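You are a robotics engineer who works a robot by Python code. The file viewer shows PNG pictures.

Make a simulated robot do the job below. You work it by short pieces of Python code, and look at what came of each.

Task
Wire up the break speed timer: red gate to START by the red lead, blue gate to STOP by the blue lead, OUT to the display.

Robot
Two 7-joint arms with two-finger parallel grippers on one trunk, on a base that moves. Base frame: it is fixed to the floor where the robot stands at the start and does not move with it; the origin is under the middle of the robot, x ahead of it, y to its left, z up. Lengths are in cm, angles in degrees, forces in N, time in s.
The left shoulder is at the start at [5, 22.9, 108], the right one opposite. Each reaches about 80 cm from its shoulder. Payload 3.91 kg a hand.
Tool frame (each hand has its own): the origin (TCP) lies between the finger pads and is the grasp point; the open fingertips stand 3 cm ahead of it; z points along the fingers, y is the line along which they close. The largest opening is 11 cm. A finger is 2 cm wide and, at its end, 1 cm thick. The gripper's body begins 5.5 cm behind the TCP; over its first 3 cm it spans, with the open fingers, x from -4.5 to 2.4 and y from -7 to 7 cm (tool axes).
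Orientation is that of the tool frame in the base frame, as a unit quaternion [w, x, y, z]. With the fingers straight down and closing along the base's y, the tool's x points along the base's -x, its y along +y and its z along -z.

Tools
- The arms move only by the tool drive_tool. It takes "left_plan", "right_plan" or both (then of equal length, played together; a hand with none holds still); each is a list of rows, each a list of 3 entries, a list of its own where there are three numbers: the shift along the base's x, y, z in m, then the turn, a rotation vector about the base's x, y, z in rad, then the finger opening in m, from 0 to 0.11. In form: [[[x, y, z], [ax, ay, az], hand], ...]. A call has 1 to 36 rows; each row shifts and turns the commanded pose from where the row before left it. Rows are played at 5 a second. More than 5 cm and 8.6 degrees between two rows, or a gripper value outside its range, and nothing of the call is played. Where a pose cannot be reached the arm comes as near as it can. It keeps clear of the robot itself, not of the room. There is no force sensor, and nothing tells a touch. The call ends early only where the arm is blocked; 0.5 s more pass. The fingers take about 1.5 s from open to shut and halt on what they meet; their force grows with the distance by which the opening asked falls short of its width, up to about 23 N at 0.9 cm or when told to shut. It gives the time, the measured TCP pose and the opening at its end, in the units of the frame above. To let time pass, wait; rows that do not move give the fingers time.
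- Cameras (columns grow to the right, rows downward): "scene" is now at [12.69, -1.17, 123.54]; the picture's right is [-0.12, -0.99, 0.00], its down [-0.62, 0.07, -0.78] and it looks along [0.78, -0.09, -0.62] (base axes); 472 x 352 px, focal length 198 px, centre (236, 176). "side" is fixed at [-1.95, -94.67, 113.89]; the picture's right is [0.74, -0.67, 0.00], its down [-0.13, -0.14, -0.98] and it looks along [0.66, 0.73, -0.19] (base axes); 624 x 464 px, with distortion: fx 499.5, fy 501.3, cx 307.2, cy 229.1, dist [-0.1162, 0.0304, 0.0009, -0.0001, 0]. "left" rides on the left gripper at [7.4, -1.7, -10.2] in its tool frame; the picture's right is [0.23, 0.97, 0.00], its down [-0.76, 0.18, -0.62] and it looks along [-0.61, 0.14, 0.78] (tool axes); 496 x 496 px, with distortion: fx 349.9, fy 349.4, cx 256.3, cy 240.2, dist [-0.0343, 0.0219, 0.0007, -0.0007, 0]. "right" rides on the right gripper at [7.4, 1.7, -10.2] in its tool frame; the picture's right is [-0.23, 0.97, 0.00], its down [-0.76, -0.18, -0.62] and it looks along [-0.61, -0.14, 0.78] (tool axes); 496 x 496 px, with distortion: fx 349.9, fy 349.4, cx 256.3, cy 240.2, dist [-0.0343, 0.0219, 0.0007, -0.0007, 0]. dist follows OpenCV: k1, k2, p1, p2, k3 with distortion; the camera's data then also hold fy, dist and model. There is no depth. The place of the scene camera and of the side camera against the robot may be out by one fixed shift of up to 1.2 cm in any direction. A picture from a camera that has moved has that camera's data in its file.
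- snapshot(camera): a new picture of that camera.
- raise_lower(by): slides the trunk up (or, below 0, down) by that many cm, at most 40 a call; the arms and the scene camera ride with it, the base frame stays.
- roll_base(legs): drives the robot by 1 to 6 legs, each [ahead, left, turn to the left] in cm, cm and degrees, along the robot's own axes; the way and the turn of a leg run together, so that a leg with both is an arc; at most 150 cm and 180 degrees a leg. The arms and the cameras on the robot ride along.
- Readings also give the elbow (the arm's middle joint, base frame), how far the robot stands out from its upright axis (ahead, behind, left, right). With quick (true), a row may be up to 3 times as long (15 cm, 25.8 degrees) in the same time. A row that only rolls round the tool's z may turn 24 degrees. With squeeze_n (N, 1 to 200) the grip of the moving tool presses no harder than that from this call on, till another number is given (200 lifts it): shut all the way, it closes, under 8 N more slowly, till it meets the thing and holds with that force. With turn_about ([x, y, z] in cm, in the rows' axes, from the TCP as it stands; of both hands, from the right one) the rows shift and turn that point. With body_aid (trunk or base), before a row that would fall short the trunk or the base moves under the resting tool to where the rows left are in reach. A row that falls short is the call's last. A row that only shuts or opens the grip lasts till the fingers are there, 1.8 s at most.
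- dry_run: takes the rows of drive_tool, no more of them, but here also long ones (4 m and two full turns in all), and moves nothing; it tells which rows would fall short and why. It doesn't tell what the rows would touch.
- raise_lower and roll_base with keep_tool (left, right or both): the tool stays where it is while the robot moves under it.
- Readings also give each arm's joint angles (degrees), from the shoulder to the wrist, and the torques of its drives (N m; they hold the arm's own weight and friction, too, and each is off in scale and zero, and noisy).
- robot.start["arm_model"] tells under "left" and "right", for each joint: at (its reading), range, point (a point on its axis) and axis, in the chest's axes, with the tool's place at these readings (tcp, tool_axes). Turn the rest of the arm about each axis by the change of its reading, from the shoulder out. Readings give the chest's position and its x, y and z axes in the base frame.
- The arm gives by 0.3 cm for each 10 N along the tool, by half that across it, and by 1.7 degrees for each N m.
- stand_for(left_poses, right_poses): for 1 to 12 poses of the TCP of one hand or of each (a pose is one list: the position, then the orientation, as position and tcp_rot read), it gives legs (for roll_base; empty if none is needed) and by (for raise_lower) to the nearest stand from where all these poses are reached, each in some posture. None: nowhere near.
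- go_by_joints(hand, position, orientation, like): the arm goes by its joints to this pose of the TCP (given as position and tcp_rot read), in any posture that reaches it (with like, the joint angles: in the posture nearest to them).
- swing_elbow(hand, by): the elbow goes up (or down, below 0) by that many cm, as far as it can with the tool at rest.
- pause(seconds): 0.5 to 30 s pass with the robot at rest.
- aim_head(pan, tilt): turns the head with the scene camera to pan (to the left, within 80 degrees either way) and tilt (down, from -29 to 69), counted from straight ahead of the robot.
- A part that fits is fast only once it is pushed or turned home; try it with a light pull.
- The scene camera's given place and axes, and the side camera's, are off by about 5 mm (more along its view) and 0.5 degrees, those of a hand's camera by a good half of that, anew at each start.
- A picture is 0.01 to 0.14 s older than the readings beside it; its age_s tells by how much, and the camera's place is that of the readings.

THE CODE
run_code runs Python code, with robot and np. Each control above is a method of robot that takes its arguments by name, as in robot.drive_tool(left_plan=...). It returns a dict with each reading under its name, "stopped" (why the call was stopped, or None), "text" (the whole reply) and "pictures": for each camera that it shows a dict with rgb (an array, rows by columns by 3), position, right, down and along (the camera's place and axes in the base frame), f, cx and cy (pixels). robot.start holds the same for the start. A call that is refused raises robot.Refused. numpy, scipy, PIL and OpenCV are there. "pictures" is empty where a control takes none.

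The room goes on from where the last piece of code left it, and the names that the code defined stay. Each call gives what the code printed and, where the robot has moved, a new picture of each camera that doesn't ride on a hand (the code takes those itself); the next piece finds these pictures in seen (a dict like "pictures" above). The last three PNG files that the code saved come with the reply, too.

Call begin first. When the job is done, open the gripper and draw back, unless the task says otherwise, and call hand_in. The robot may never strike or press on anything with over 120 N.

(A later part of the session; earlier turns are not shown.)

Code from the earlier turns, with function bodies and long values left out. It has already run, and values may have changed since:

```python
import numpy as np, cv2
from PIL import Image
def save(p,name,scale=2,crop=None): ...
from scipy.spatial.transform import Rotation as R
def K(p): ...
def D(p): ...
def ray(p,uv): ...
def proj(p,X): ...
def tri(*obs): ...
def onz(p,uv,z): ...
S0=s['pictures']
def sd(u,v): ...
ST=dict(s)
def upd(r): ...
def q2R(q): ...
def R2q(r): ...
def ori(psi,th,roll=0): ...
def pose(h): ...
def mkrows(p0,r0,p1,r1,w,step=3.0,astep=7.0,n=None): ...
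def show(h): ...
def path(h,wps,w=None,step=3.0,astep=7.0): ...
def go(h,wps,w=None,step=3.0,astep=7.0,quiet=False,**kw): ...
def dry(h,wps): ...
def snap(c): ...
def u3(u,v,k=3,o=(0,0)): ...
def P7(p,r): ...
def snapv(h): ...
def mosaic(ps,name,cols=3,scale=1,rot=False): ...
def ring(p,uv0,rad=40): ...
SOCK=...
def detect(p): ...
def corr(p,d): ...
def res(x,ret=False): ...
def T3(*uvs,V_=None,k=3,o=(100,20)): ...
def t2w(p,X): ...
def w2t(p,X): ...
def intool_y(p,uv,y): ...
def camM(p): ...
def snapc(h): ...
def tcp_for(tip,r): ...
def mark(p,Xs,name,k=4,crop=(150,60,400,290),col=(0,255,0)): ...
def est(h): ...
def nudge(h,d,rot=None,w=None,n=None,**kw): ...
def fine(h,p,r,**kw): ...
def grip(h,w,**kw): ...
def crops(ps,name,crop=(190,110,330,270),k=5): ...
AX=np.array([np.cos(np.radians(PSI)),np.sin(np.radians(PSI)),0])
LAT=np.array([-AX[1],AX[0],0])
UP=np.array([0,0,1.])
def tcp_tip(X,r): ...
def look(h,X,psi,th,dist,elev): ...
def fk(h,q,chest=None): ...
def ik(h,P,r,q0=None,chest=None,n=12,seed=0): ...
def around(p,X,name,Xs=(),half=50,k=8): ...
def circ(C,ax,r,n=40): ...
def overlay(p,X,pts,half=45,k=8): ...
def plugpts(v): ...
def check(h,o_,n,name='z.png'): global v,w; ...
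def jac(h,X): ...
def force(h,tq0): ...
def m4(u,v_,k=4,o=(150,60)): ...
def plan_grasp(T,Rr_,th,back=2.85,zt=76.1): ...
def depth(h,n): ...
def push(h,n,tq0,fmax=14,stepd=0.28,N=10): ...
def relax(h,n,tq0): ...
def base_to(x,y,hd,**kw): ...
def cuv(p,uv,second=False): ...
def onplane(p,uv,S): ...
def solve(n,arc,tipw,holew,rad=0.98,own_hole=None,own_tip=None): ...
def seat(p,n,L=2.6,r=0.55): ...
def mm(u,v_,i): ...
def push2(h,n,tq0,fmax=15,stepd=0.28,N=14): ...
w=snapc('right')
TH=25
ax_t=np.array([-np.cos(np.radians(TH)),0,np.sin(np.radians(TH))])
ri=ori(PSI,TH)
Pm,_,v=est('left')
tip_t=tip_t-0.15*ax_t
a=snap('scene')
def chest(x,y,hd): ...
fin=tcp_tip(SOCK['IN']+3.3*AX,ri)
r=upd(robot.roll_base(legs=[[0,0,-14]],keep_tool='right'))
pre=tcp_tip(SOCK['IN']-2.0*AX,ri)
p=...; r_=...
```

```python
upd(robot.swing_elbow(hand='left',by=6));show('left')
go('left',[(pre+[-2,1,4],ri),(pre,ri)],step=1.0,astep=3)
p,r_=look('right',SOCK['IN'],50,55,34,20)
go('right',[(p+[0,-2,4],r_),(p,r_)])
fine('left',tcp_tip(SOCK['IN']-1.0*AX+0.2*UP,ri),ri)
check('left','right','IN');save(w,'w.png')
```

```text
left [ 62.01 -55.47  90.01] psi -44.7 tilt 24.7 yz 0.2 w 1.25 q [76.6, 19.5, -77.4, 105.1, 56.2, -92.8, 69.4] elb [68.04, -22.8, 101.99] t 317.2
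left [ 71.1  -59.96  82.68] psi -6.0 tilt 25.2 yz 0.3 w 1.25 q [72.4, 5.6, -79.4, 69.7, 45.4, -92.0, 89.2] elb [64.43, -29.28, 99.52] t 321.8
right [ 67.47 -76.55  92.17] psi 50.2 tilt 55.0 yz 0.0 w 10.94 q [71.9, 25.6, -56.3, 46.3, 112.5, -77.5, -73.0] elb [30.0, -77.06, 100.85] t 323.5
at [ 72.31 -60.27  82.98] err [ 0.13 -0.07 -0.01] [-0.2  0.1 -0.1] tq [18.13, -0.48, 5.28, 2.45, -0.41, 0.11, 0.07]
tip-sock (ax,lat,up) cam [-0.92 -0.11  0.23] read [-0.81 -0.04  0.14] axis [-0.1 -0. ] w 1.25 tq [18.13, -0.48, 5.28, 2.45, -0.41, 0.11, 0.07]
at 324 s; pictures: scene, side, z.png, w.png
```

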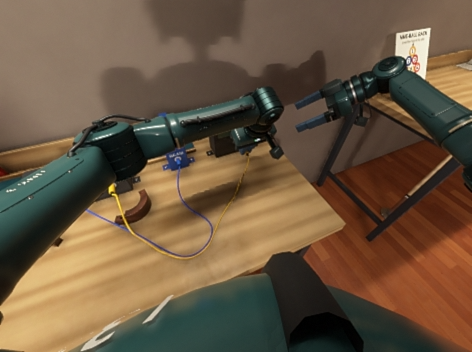

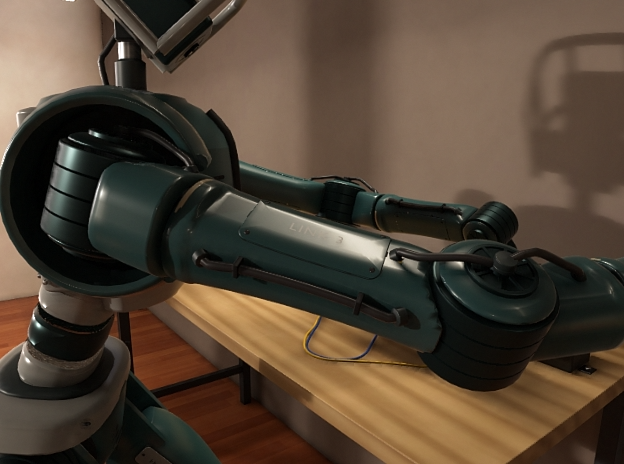

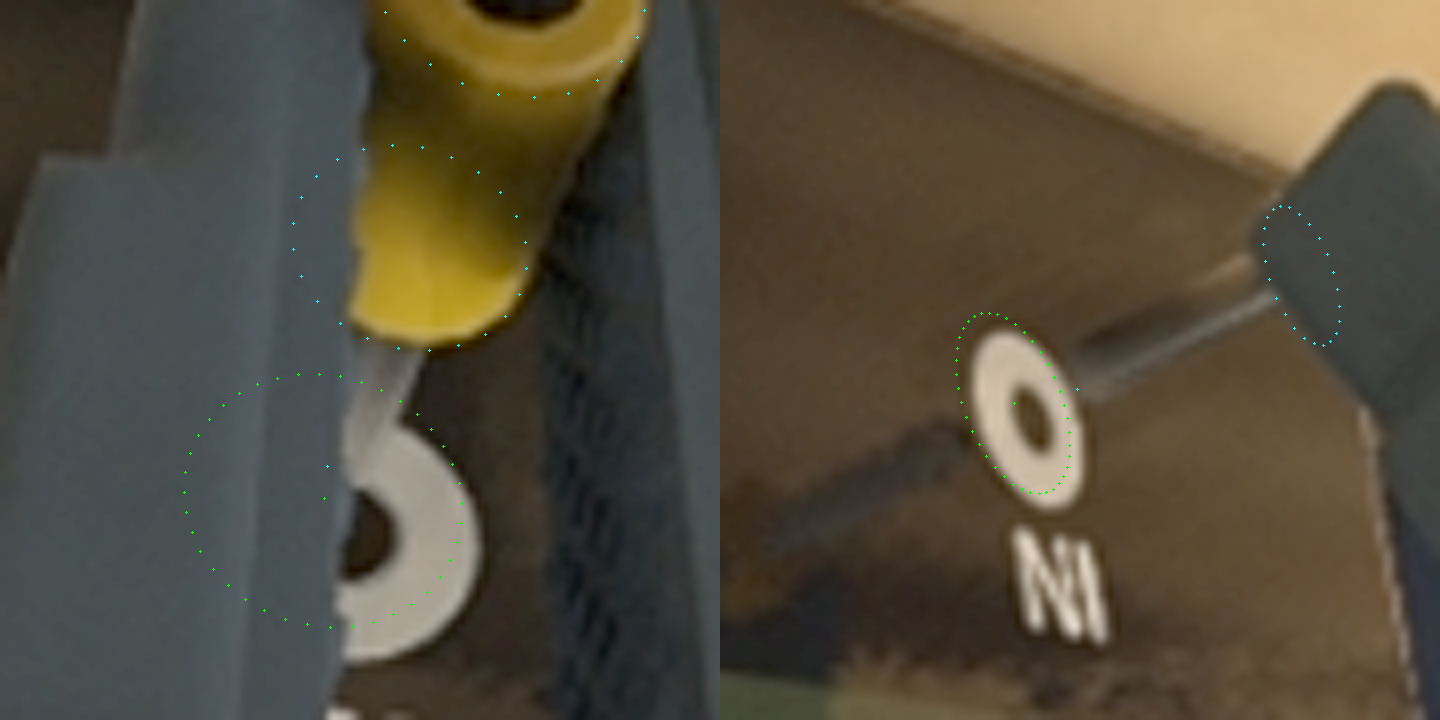

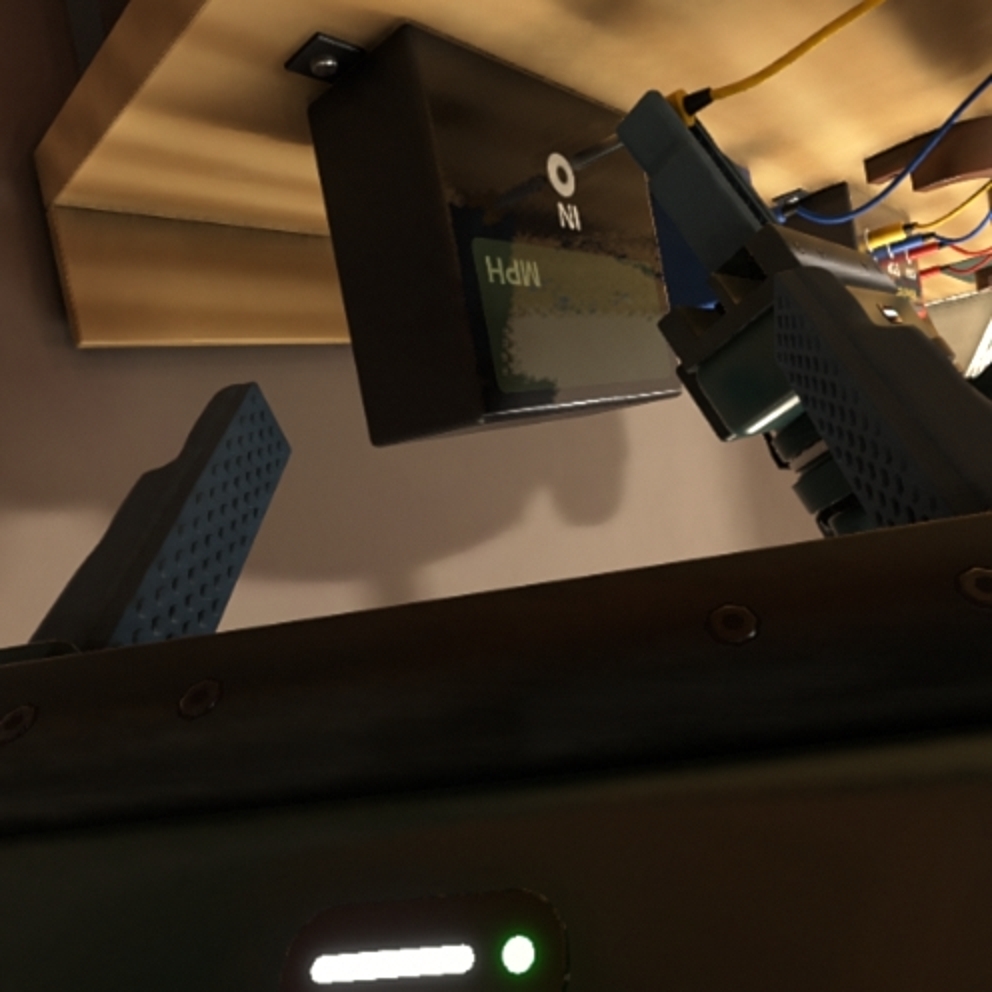

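```python
d=solve('IN',[(400,421),(458,468),(482,545),(445,628),(350,662)],(1074,377),(1030,420),rad=1.0)
print(tri((v,cuv(v,(345,535))),(w,cuv(w,(1029,420),True))))
rot=R.from_rotvec(-np.radians(0.7)*LAT);Rt=pose('left')[1];a=Rt.apply(tip_t)
nudge('left',(-d[0]-0.4)*AX-d[1]*LAT-d[2]*UP+(a-rot.apply(a)),rot=rot,n=2)
check('left','right','IN')
```

```text
arc [0.18 0.23] [ 0.    0.01 -0.01 -0.    0.01]
tip-hole ax,lat,up [-0.84 -0.27 -0.06] res [ 0.  -0.3 -0.1  0.4]
(array([ 78.52, -60.75,  80.53]), [0.05, 0.05])
tip-sock (ax,lat,up) cam [-0.51  0.24  0.23] read [-0.5   0.13  0.12] axis [-0.1  0.5] w 1.25 tq [18.1, -0.55, 5.5, 2.49, -0.31, 0.07, -0.01]
at 325 s; pictures: scene, side, z.png
```

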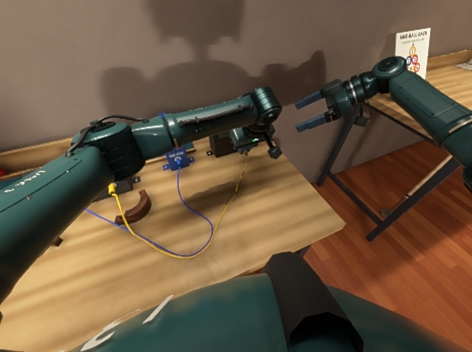

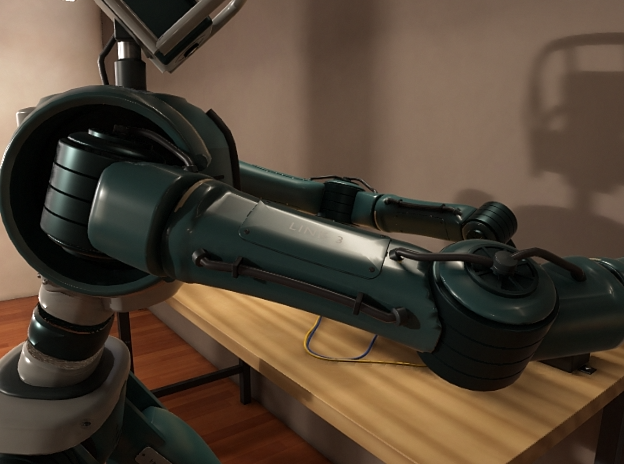

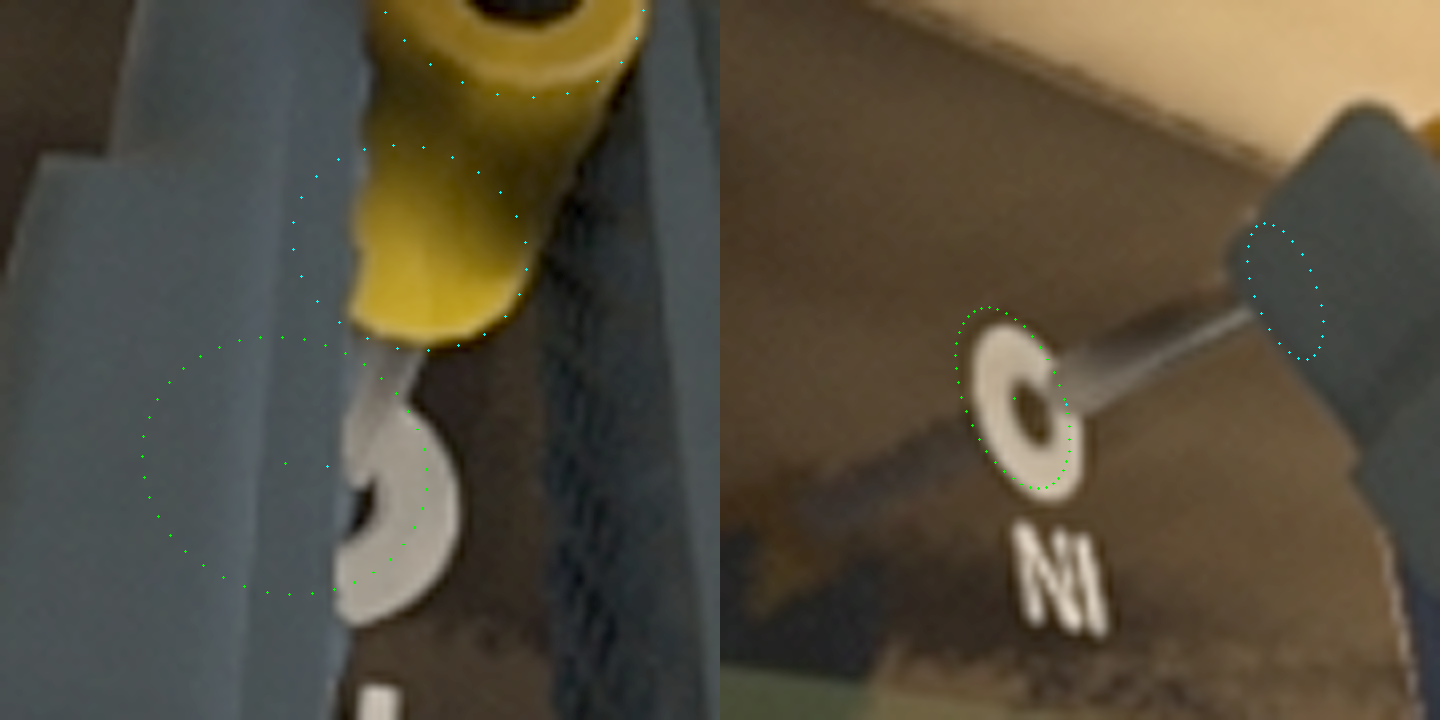

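```python
d=solve('IN',[(410,400),(445,443),(461,505),(428,585),(355,626)],(1053,393),(1030,413),rad=1.0)
SOCK['IN']=np.array([78.52,-60.75,80.53])
nudge('left',0.15*AX-d[1]*LAT-d[2]*UP,n=1)
tq0=np.array(ST['left_joint torques'])
for i in range(5):
    nudge('left',0.28*AX,n=2);F=force('left',tq0);print(depth('left','IN'),'F',F)
    if F[0]>4: break
check('left','right','IN')
```

```text
arc [0.27 0.18] [ 0.01  0.   -0.01 -0.01  0.02]
tip-hole ax,lat,up [-0.35 -0.02 -0.05] res [ 0.  -0.2 -0.   0.4]
[-0.06  0.1   0.  ] F [ 0.4  0.  -0.2]
[0.14 0.05 0.06] F [0.4 0.6 0.4]
[0.5  0.04 0.03] F [0.1 1.  0.5]
[ 0.79 -0.01 -0.06] F [0.5 0.7 0.6]
[ 0.93 -0.04  0.01] F [1.8 0.2 0.6]
tip-sock (ax,lat,up) cam [ 0.81 -0.04  0.13] read [ 1.06 -0.05 -0.12] axis [-0.1  0.5] w 1.25 tq [20.36, -0.24, 5.44, 1.52, -0.71, 0.1, -0.01]
at 329 s; pictures: scene, side, z.png
```

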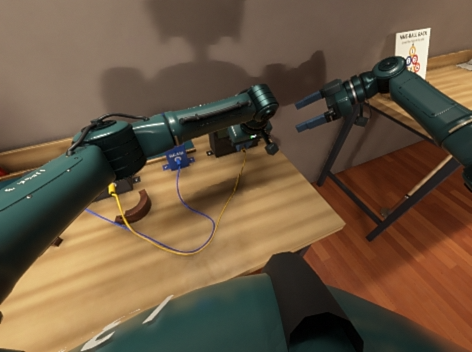

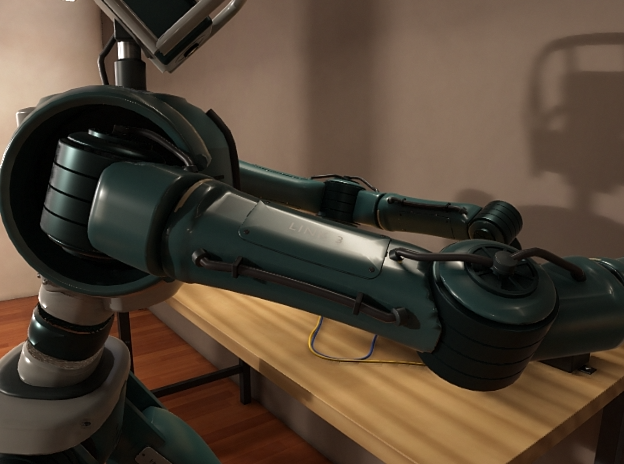

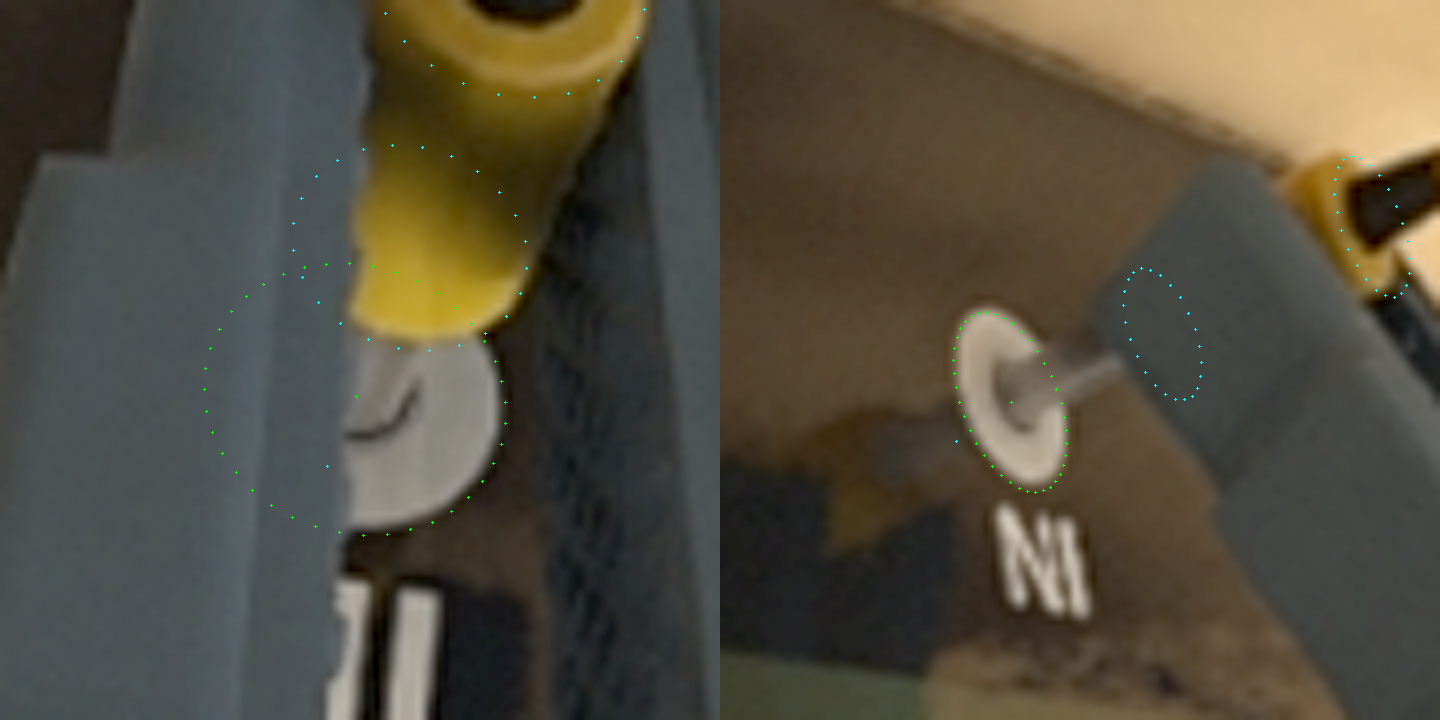

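```python
push2('left','IN',tq0,fmax=14)
check('left','right','IN');save(w,'w.png')
```

```text
[ 1.29 -0.02 -0.07] F [2.5 0.3 0.2]
[ 1.47 -0.01  0.04] F [2.6 1.  0.6]
[1.59 0.03 0.02] F [3.8 0.4 1.1]
[ 1.64 -0.01 -0.02] F [ 6.2 -0.1  0.9]
[ 1.84  0.01 -0.06] F [ 8.5 -0.2  1.3]
[ 2.21 -0.1   0.02] F [ 7.7 -0.4  0.8]
[ 2.52 -0.05 -0.  ] F [7.2 0.1 1.2]
[ 2.82 -0.02 -0.03] F [7.6 0.1 0. ]
[2.81 0.03 0.03] F [11.4 -1.8  0.3]
[2.83 0.04 0.  ] F [14.7 -2.7 -0.1]
tip-sock (ax,lat,up) cam [2.83 0.07 0.01] read [ 2.84  0.01 -0.  ] axis [-0.1 -0.6] w 1.26 tq [24.29, 3.74, 4.89, -1.37, -3.07, 1.17, -0.14]
at 336 s; pictures: scene, side, z.png, w.png
```

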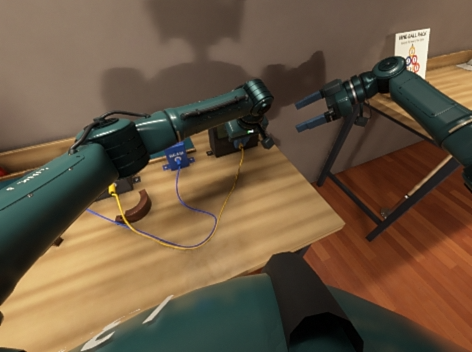

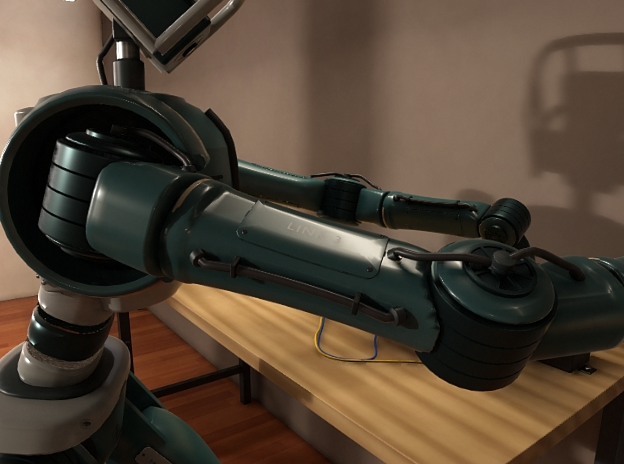

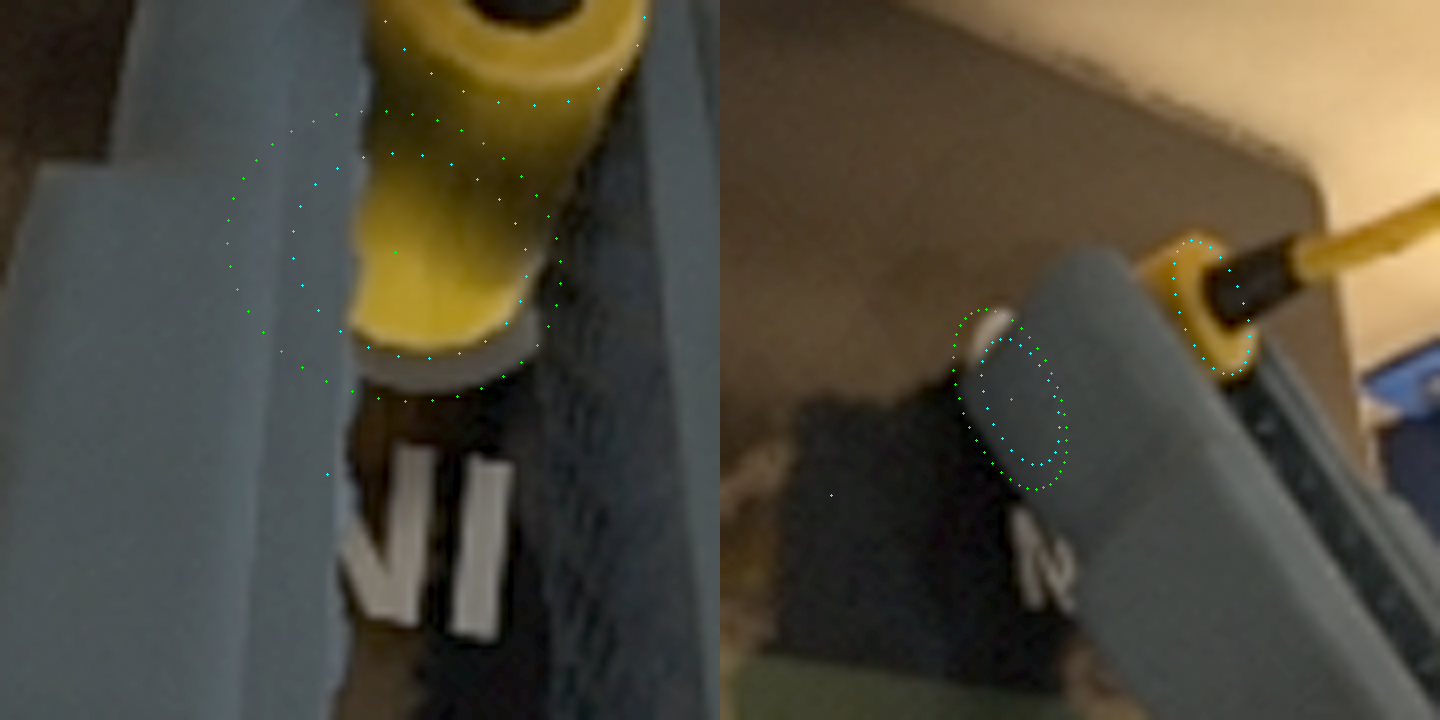

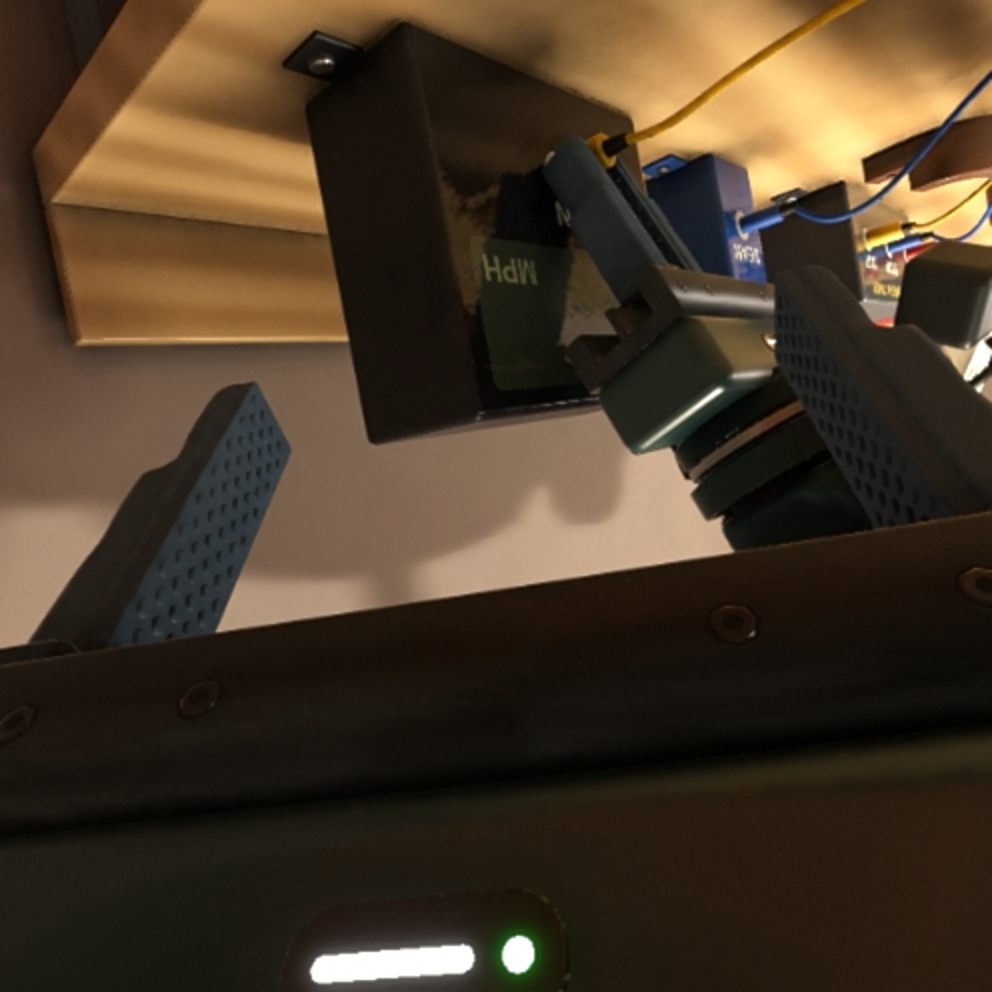

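```python
nudge('left',0.2*AX,n=2);print(depth('left','IN'),force('left',tq0))
relax('left','IN',tq0)
nudge('left',-0.2*AX,n=2);print('pull',depth('left','IN'),force('left',tq0))
for i in range(5):
    nudge('left',0.3*AX,n=2);F=force('left',tq0);print('re-seat',depth('left','IN'),F)
    if F[0]>11: break
relax('left','IN',tq0)
grip('left',0.036)
nudge('left',-2.0*AX+7*UP,n=7)
w=snapc('right');v=snapc('left')
Image.fromarray(np.hstack([seat(v,'IN',r=0.7),seat(w,'IN',r=0.7)])).save('z.png');save(w,'w.png')
```

```text
[ 2.84 -0.05 -0.07] [18.1 -3.5  0.9]
relax [2.85 0.03 0.02] F [11.  -0.3  0. ]
relax [ 2.84 -0.01  0.07] F [ 4.9  1.9 -0.8]
relax [ 2.79 -0.04  0.02] F [2.8 2.  0.3]
relax [ 2.83 -0.02  0.03] F [-1.2  3.   1. ]
pull [2.81 0.02 0.06] [-2.5  2.8  0.3]
re-seat [2.81 0.03 0.06] [ 0.7  1.7 -1.3]
re-seat [2.84 0.03 0.01] [ 4.   1.1 -1.4]
re-seat [2.86 0.04 0.03] [9.7 0.1 0.9]
re-seat [ 2.89 -0.01 -0.01] [14.4 -1.4  1.4]
relax [ 2.89 -0.01  0.07] F [7.1 0.6 0.5]
relax [ 2.91  0.05 -0.04] F [ 4.6  1.1 -1.3]
relax [ 2.84 -0.03  0.08] F [ 1.1  3.1 -1.4]
width 3.63
at 346 s; pictures: scene, side, z.png, w.png
```

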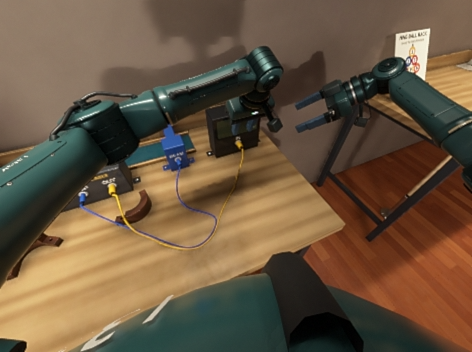

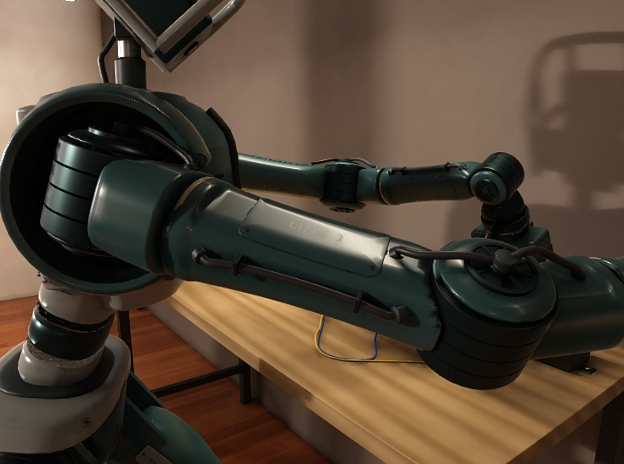

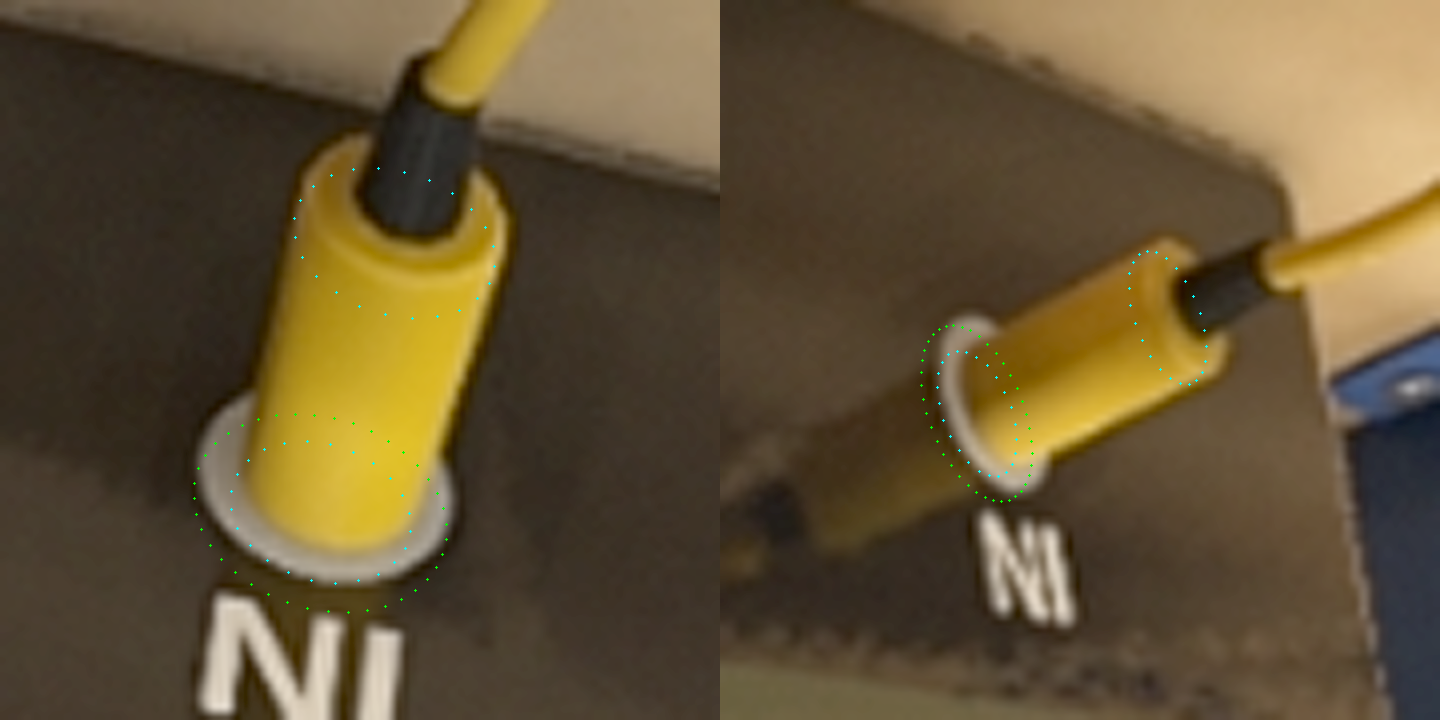

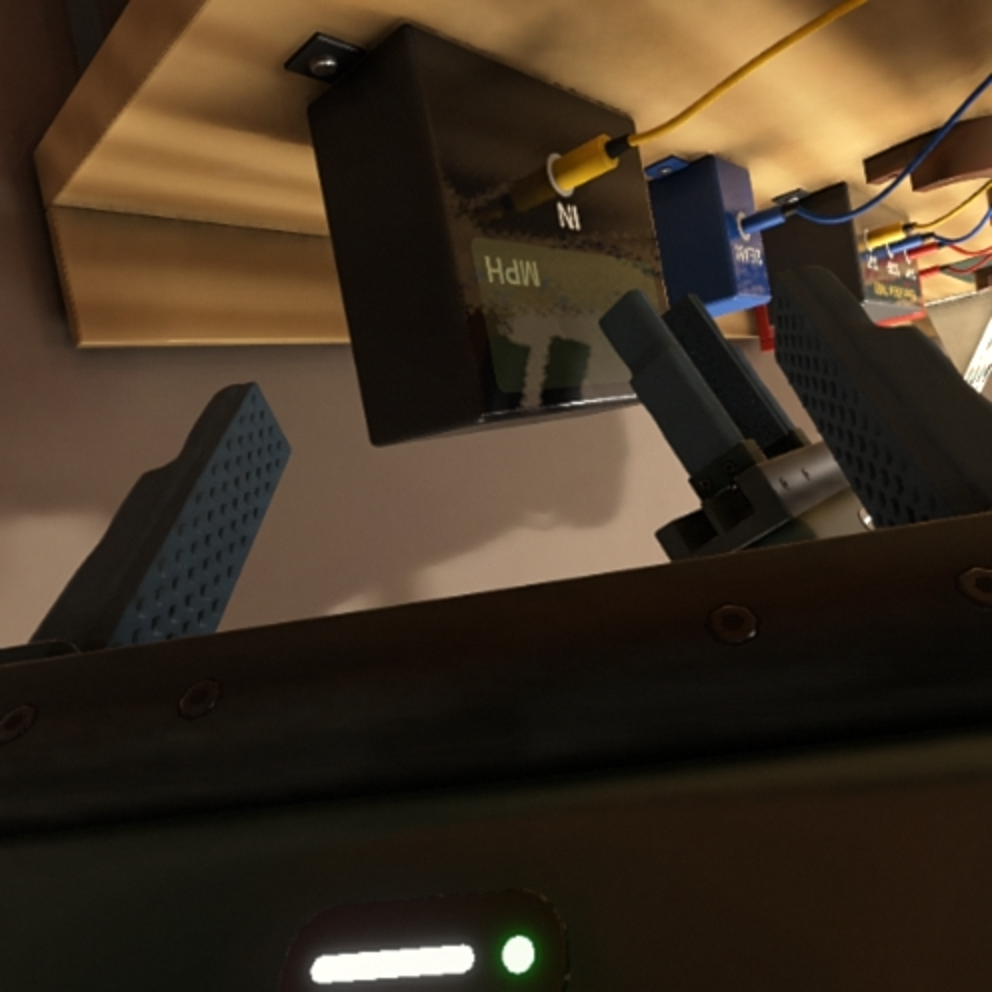

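```python
go('left',[([68,-56,99],ori(-20,25)),([66,-38,102],ori(-50,25))],w=0.11)
go('right',[([52,-80,103],ori(20,40))])
base_to(20,-10,ST['robot x, y, heading'][2])
go('left',[([55,-10,104],ori(-55,25))])
r=upd(robot.roll_base(legs=[[0,0,28]]));print(r['robot x, y, heading']);show('left');show('right')
upd(robot.aim_head(pan=0,tilt=48))
ims=[]
go('right',[([66,-42,100],ori(10,20))])
for n in ['RED','START','STOP','OUT']:
    go('left',[(SOCK[n]+[-3,1,11.5],ori(-25,12))],quiet=True);v=snapc('left');ims.append(seat(v,n,r=0.7 if n=='OUT' else 0.55))
go('left',[([68,0,102],ori(-25,20)),([58,22,105],ori(-25,20))])
go('right',[(SOCK['BLUE']+[-3,-1,11.5],ori(15,12))]);v=snapc('right');ims.append(seat(v,'BLUE'))
go('right',[([70,-50,97],ori(15,15)),(SOCK['IN']+[-7,1,12.5],ori(5,15))]);v=snapc('right');ims.append(seat(v,'IN',r=0.7))
mosaic(ims,'m.png',3,0.7)
```

```text
left [ 65.83 -38.   101.96] psi -50.0 tilt 25.1 yz -0.3 w 10.99 q [86.5, 53.5, -63.6, 128.7, 81.8, -96.2, 56.1] elb [69.0, -4.82, 108.7] t 348.7
right [ 52.01 -80.3  102.99] psi 20.1 tilt 39.9 yz -0.2 w 10.94 q [78.9, 60.9, -58.8, 97.0, 100.1, -74.1, -19.4] elb [12.56, -82.34, 106.67] t 350.6
[19.46, -10.12, -34.3] [19.71, -10.03, 108.63]
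left [ 56.63 -11.92 103.67] psi -54.1 tilt 24.6 yz -0.0 w 10.99 q [89.1, 62.1, -53.9, 143.6, 96.6, -99.3, 60.8] elb [64.74, 19.21, 109.64] t 354.6
[19.43, -9.88, -6.9]
left [ 53.37   5.25 103.71] psi -26.8 tilt 24.7 yz -0.1 w 10.99 q [89.1, 62.2, -53.9, 143.6, 96.6, -99.2, 60.8] elb [46.29, 36.73, 109.88] t 356.5
right [ 69.06 -41.46 102.99] psi 47.2 tilt 40.0 yz -0.1 w 10.94 q [78.9, 60.9, -58.8, 96.9, 100.2, -74.0, -19.5] elb [34.96, -61.48, 106.63] t 356.5
right [ 66.16 -42.05 100.1 ] psi 10.0 tilt 20.2 yz 0.1 w 10.94 q [86.6, 57.0, -66.9, 105.0, 83.1, -92.6, 29.5] elb [37.17, -60.09, 107.49] t 359.5
left [ 58.08  21.8  104.82] psi -25.2 tilt 20.3 yz -0.4 w 10.99 q [74.6, 91.3, -43.6, 126.1, 103.0, -95.0, 19.1] elb [32.12, 42.88, 109.8] t 370.4
right [ 77.09 -41.85  91.96] psi 15.2 tilt 12.0 yz 0.3 w 10.94 q [82.6, 36.9, -72.3, 69.8, 78.1, -88.5, 9.0] elb [45.54, -53.19, 105.67] t 371.8
right [ 71.5  -59.75  93.28] psi 4.6 tilt 14.8 yz -0.1 w 10.94 q [80.5, 57.3, -68.3, 70.5, 80.3, -86.3, -0.2] elb [36.94, -60.33, 106.14] t 373.8
at 374 s; pictures: scene, side, m.png
```

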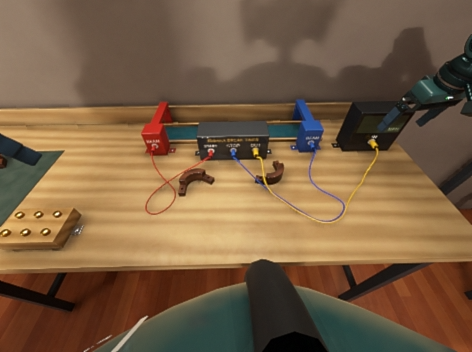

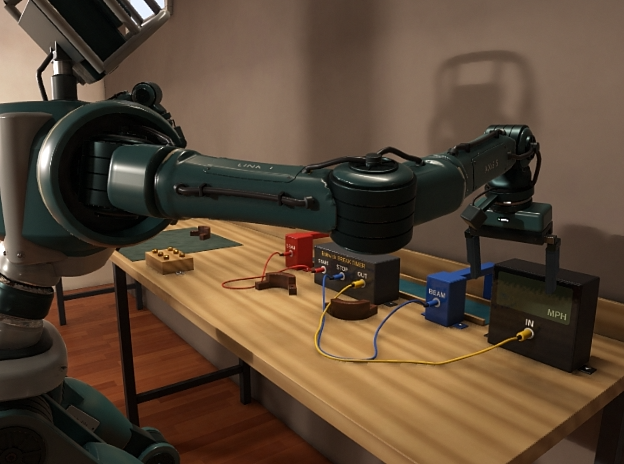

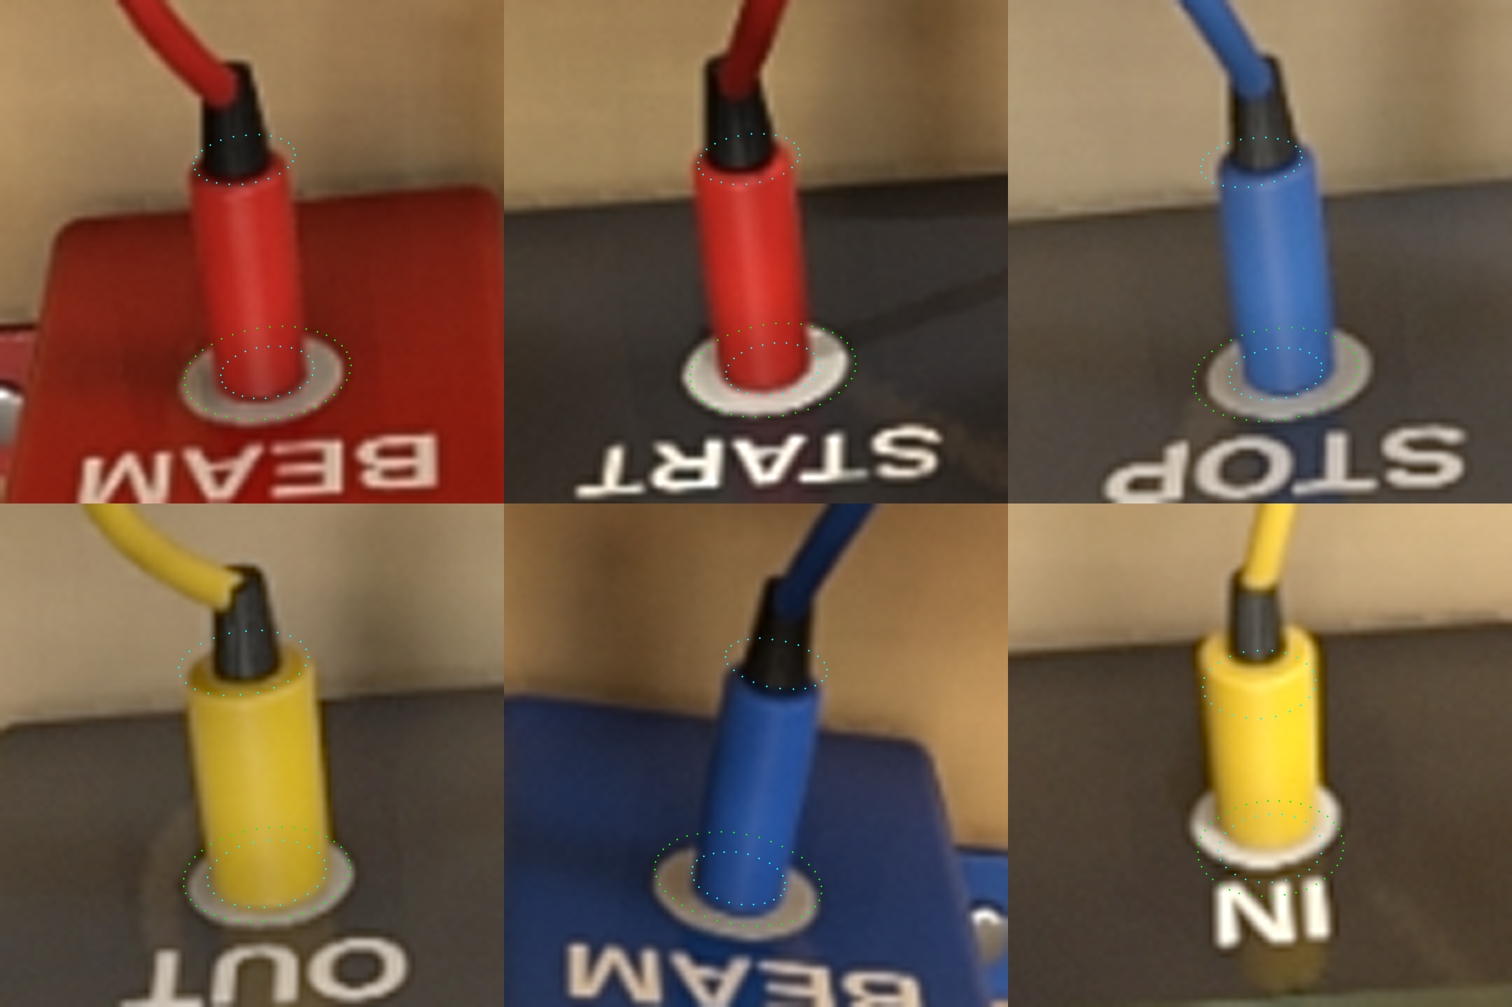

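```python
go('right',[([66,-56,102],ori(5,20)),([56,-45,106],ori(10,20))])
base_to(2,-8,ST['robot x, y, heading'][2]);show('left');show('right')
upd(robot.aim_head(pan=0,tilt=38));upd(robot.pause(seconds=3))
e=snap('side');c=(130,215,624,390)
save(np.vstack([S0['side']['rgb'][c[1]:c[3],c[0]:c[2]],e['rgb'][c[1]:c[3],c[0]:c[2]]]),'cmp.png',3)
save(snap('scene'),'s.png',4,(60,100,420,260))
```

```text
right [ 56.12 -45.01 106.06] psi 10.1 tilt 20.1 yz -0.4 w 10.94 q [90.8, 72.0, -58.8, 119.8, 95.4, -100.6, 31.2] elb [29.25, -63.33, 109.37] t 376.2
[2.28, -8.0, -6.5] [2.36, -8.16, 108.5]
left [ 40.68  23.63 104.92] psi -25.1 tilt 20.3 yz -0.3 w 10.99 q [74.7, 91.0, -43.6, 126.0, 102.9, -95.4, 19.3] elb [14.84, 44.89, 109.69] t 377.9
right [ 38.67 -42.95 105.91] psi 10.2 tilt 20.2 yz -0.4 w 10.94 q [90.8, 72.0, -58.9, 119.6, 95.5, -100.5, 31.1] elb [12.52, -61.31, 109.19] t 377.9
at 382 s; pictures: scene, side, cmp.png, s.png
```

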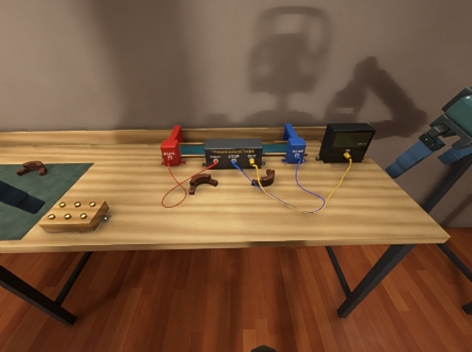

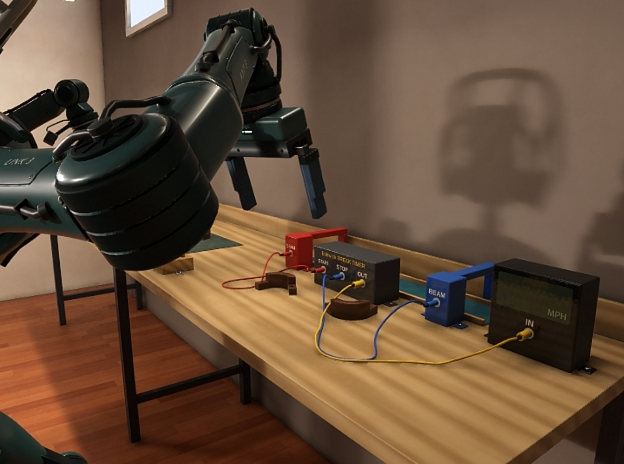

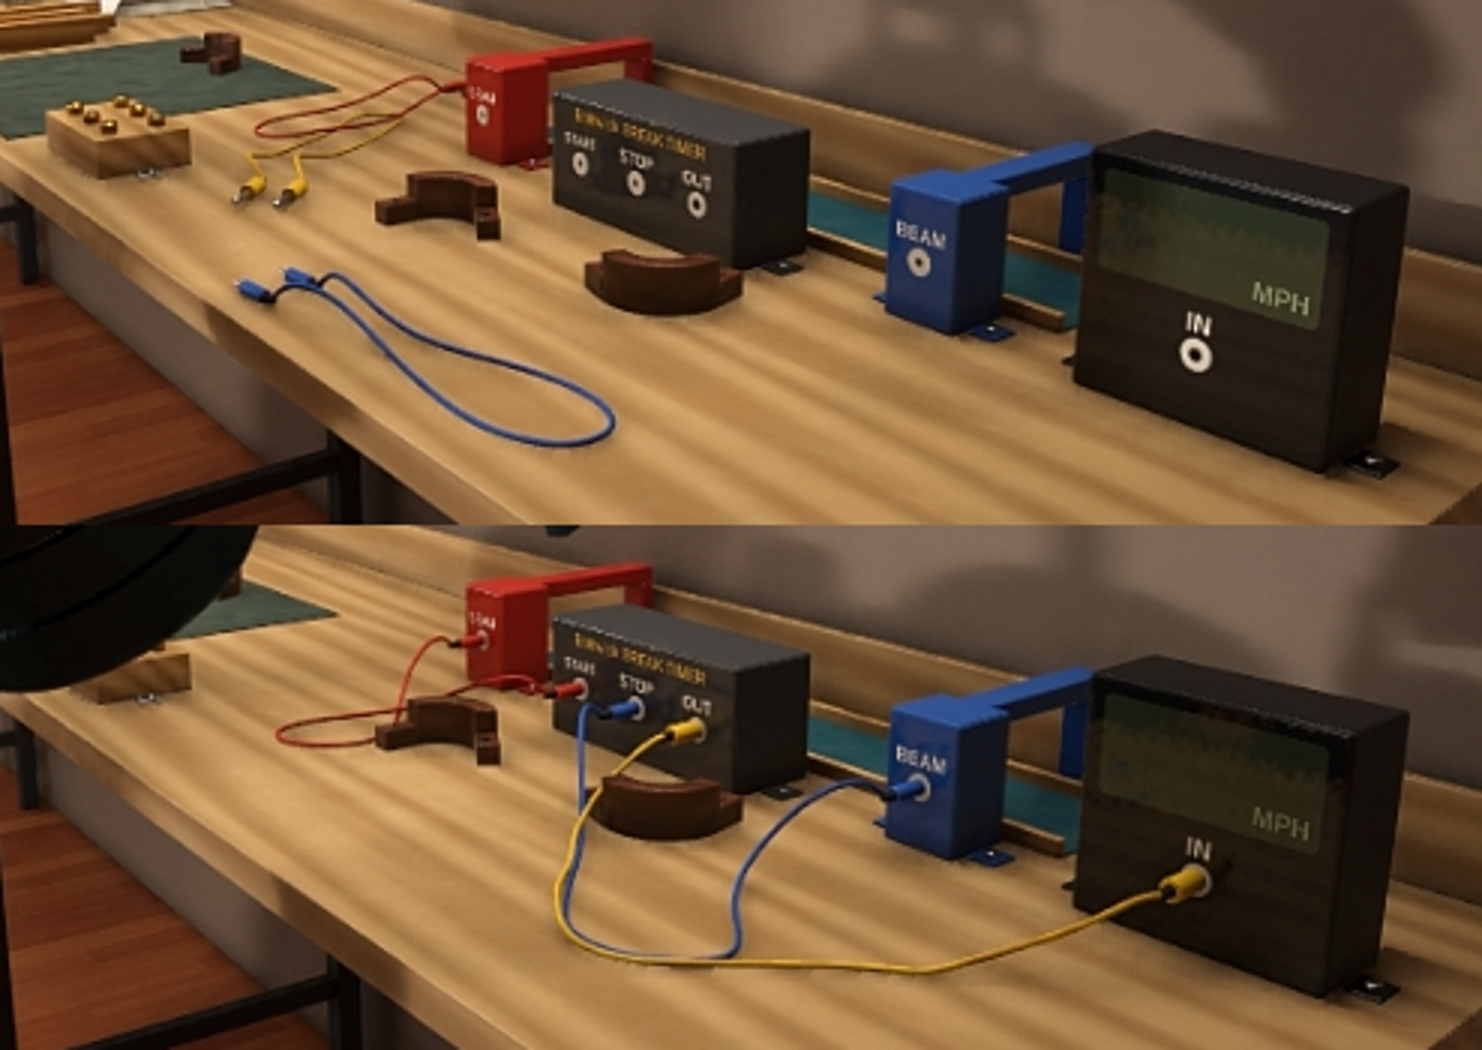

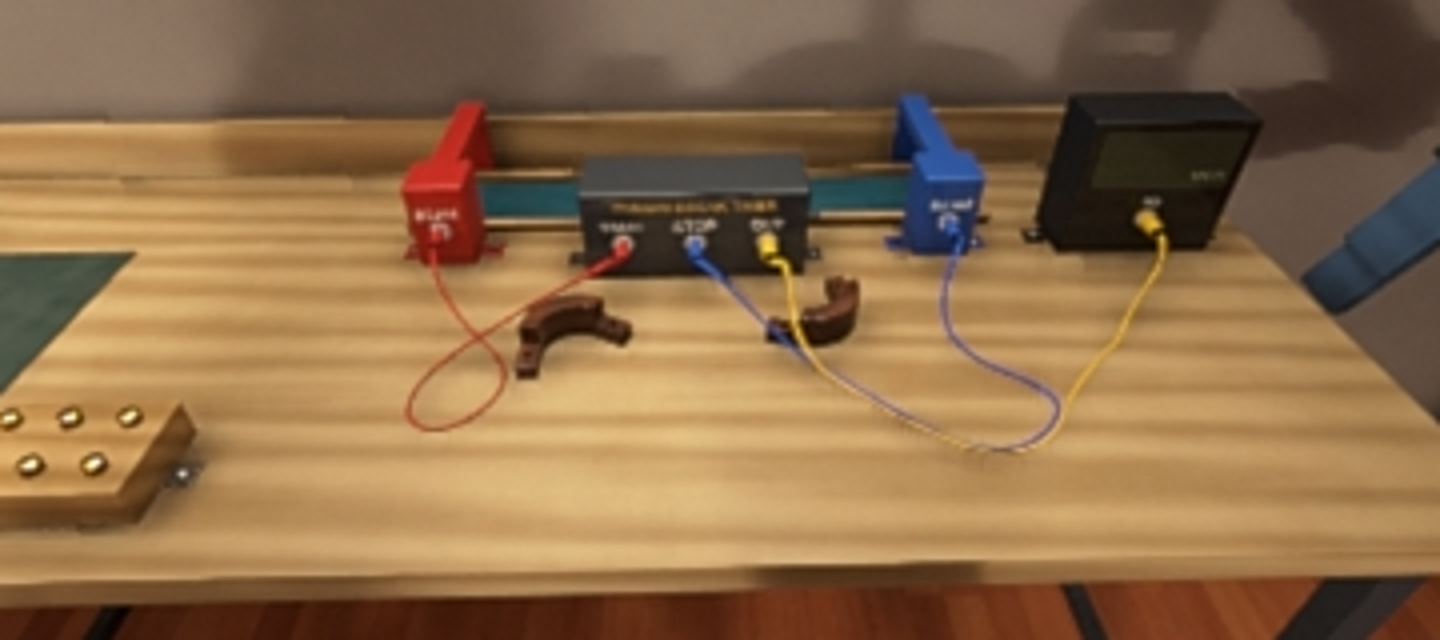

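Request:
hand_in()

```text
Handed in.
```

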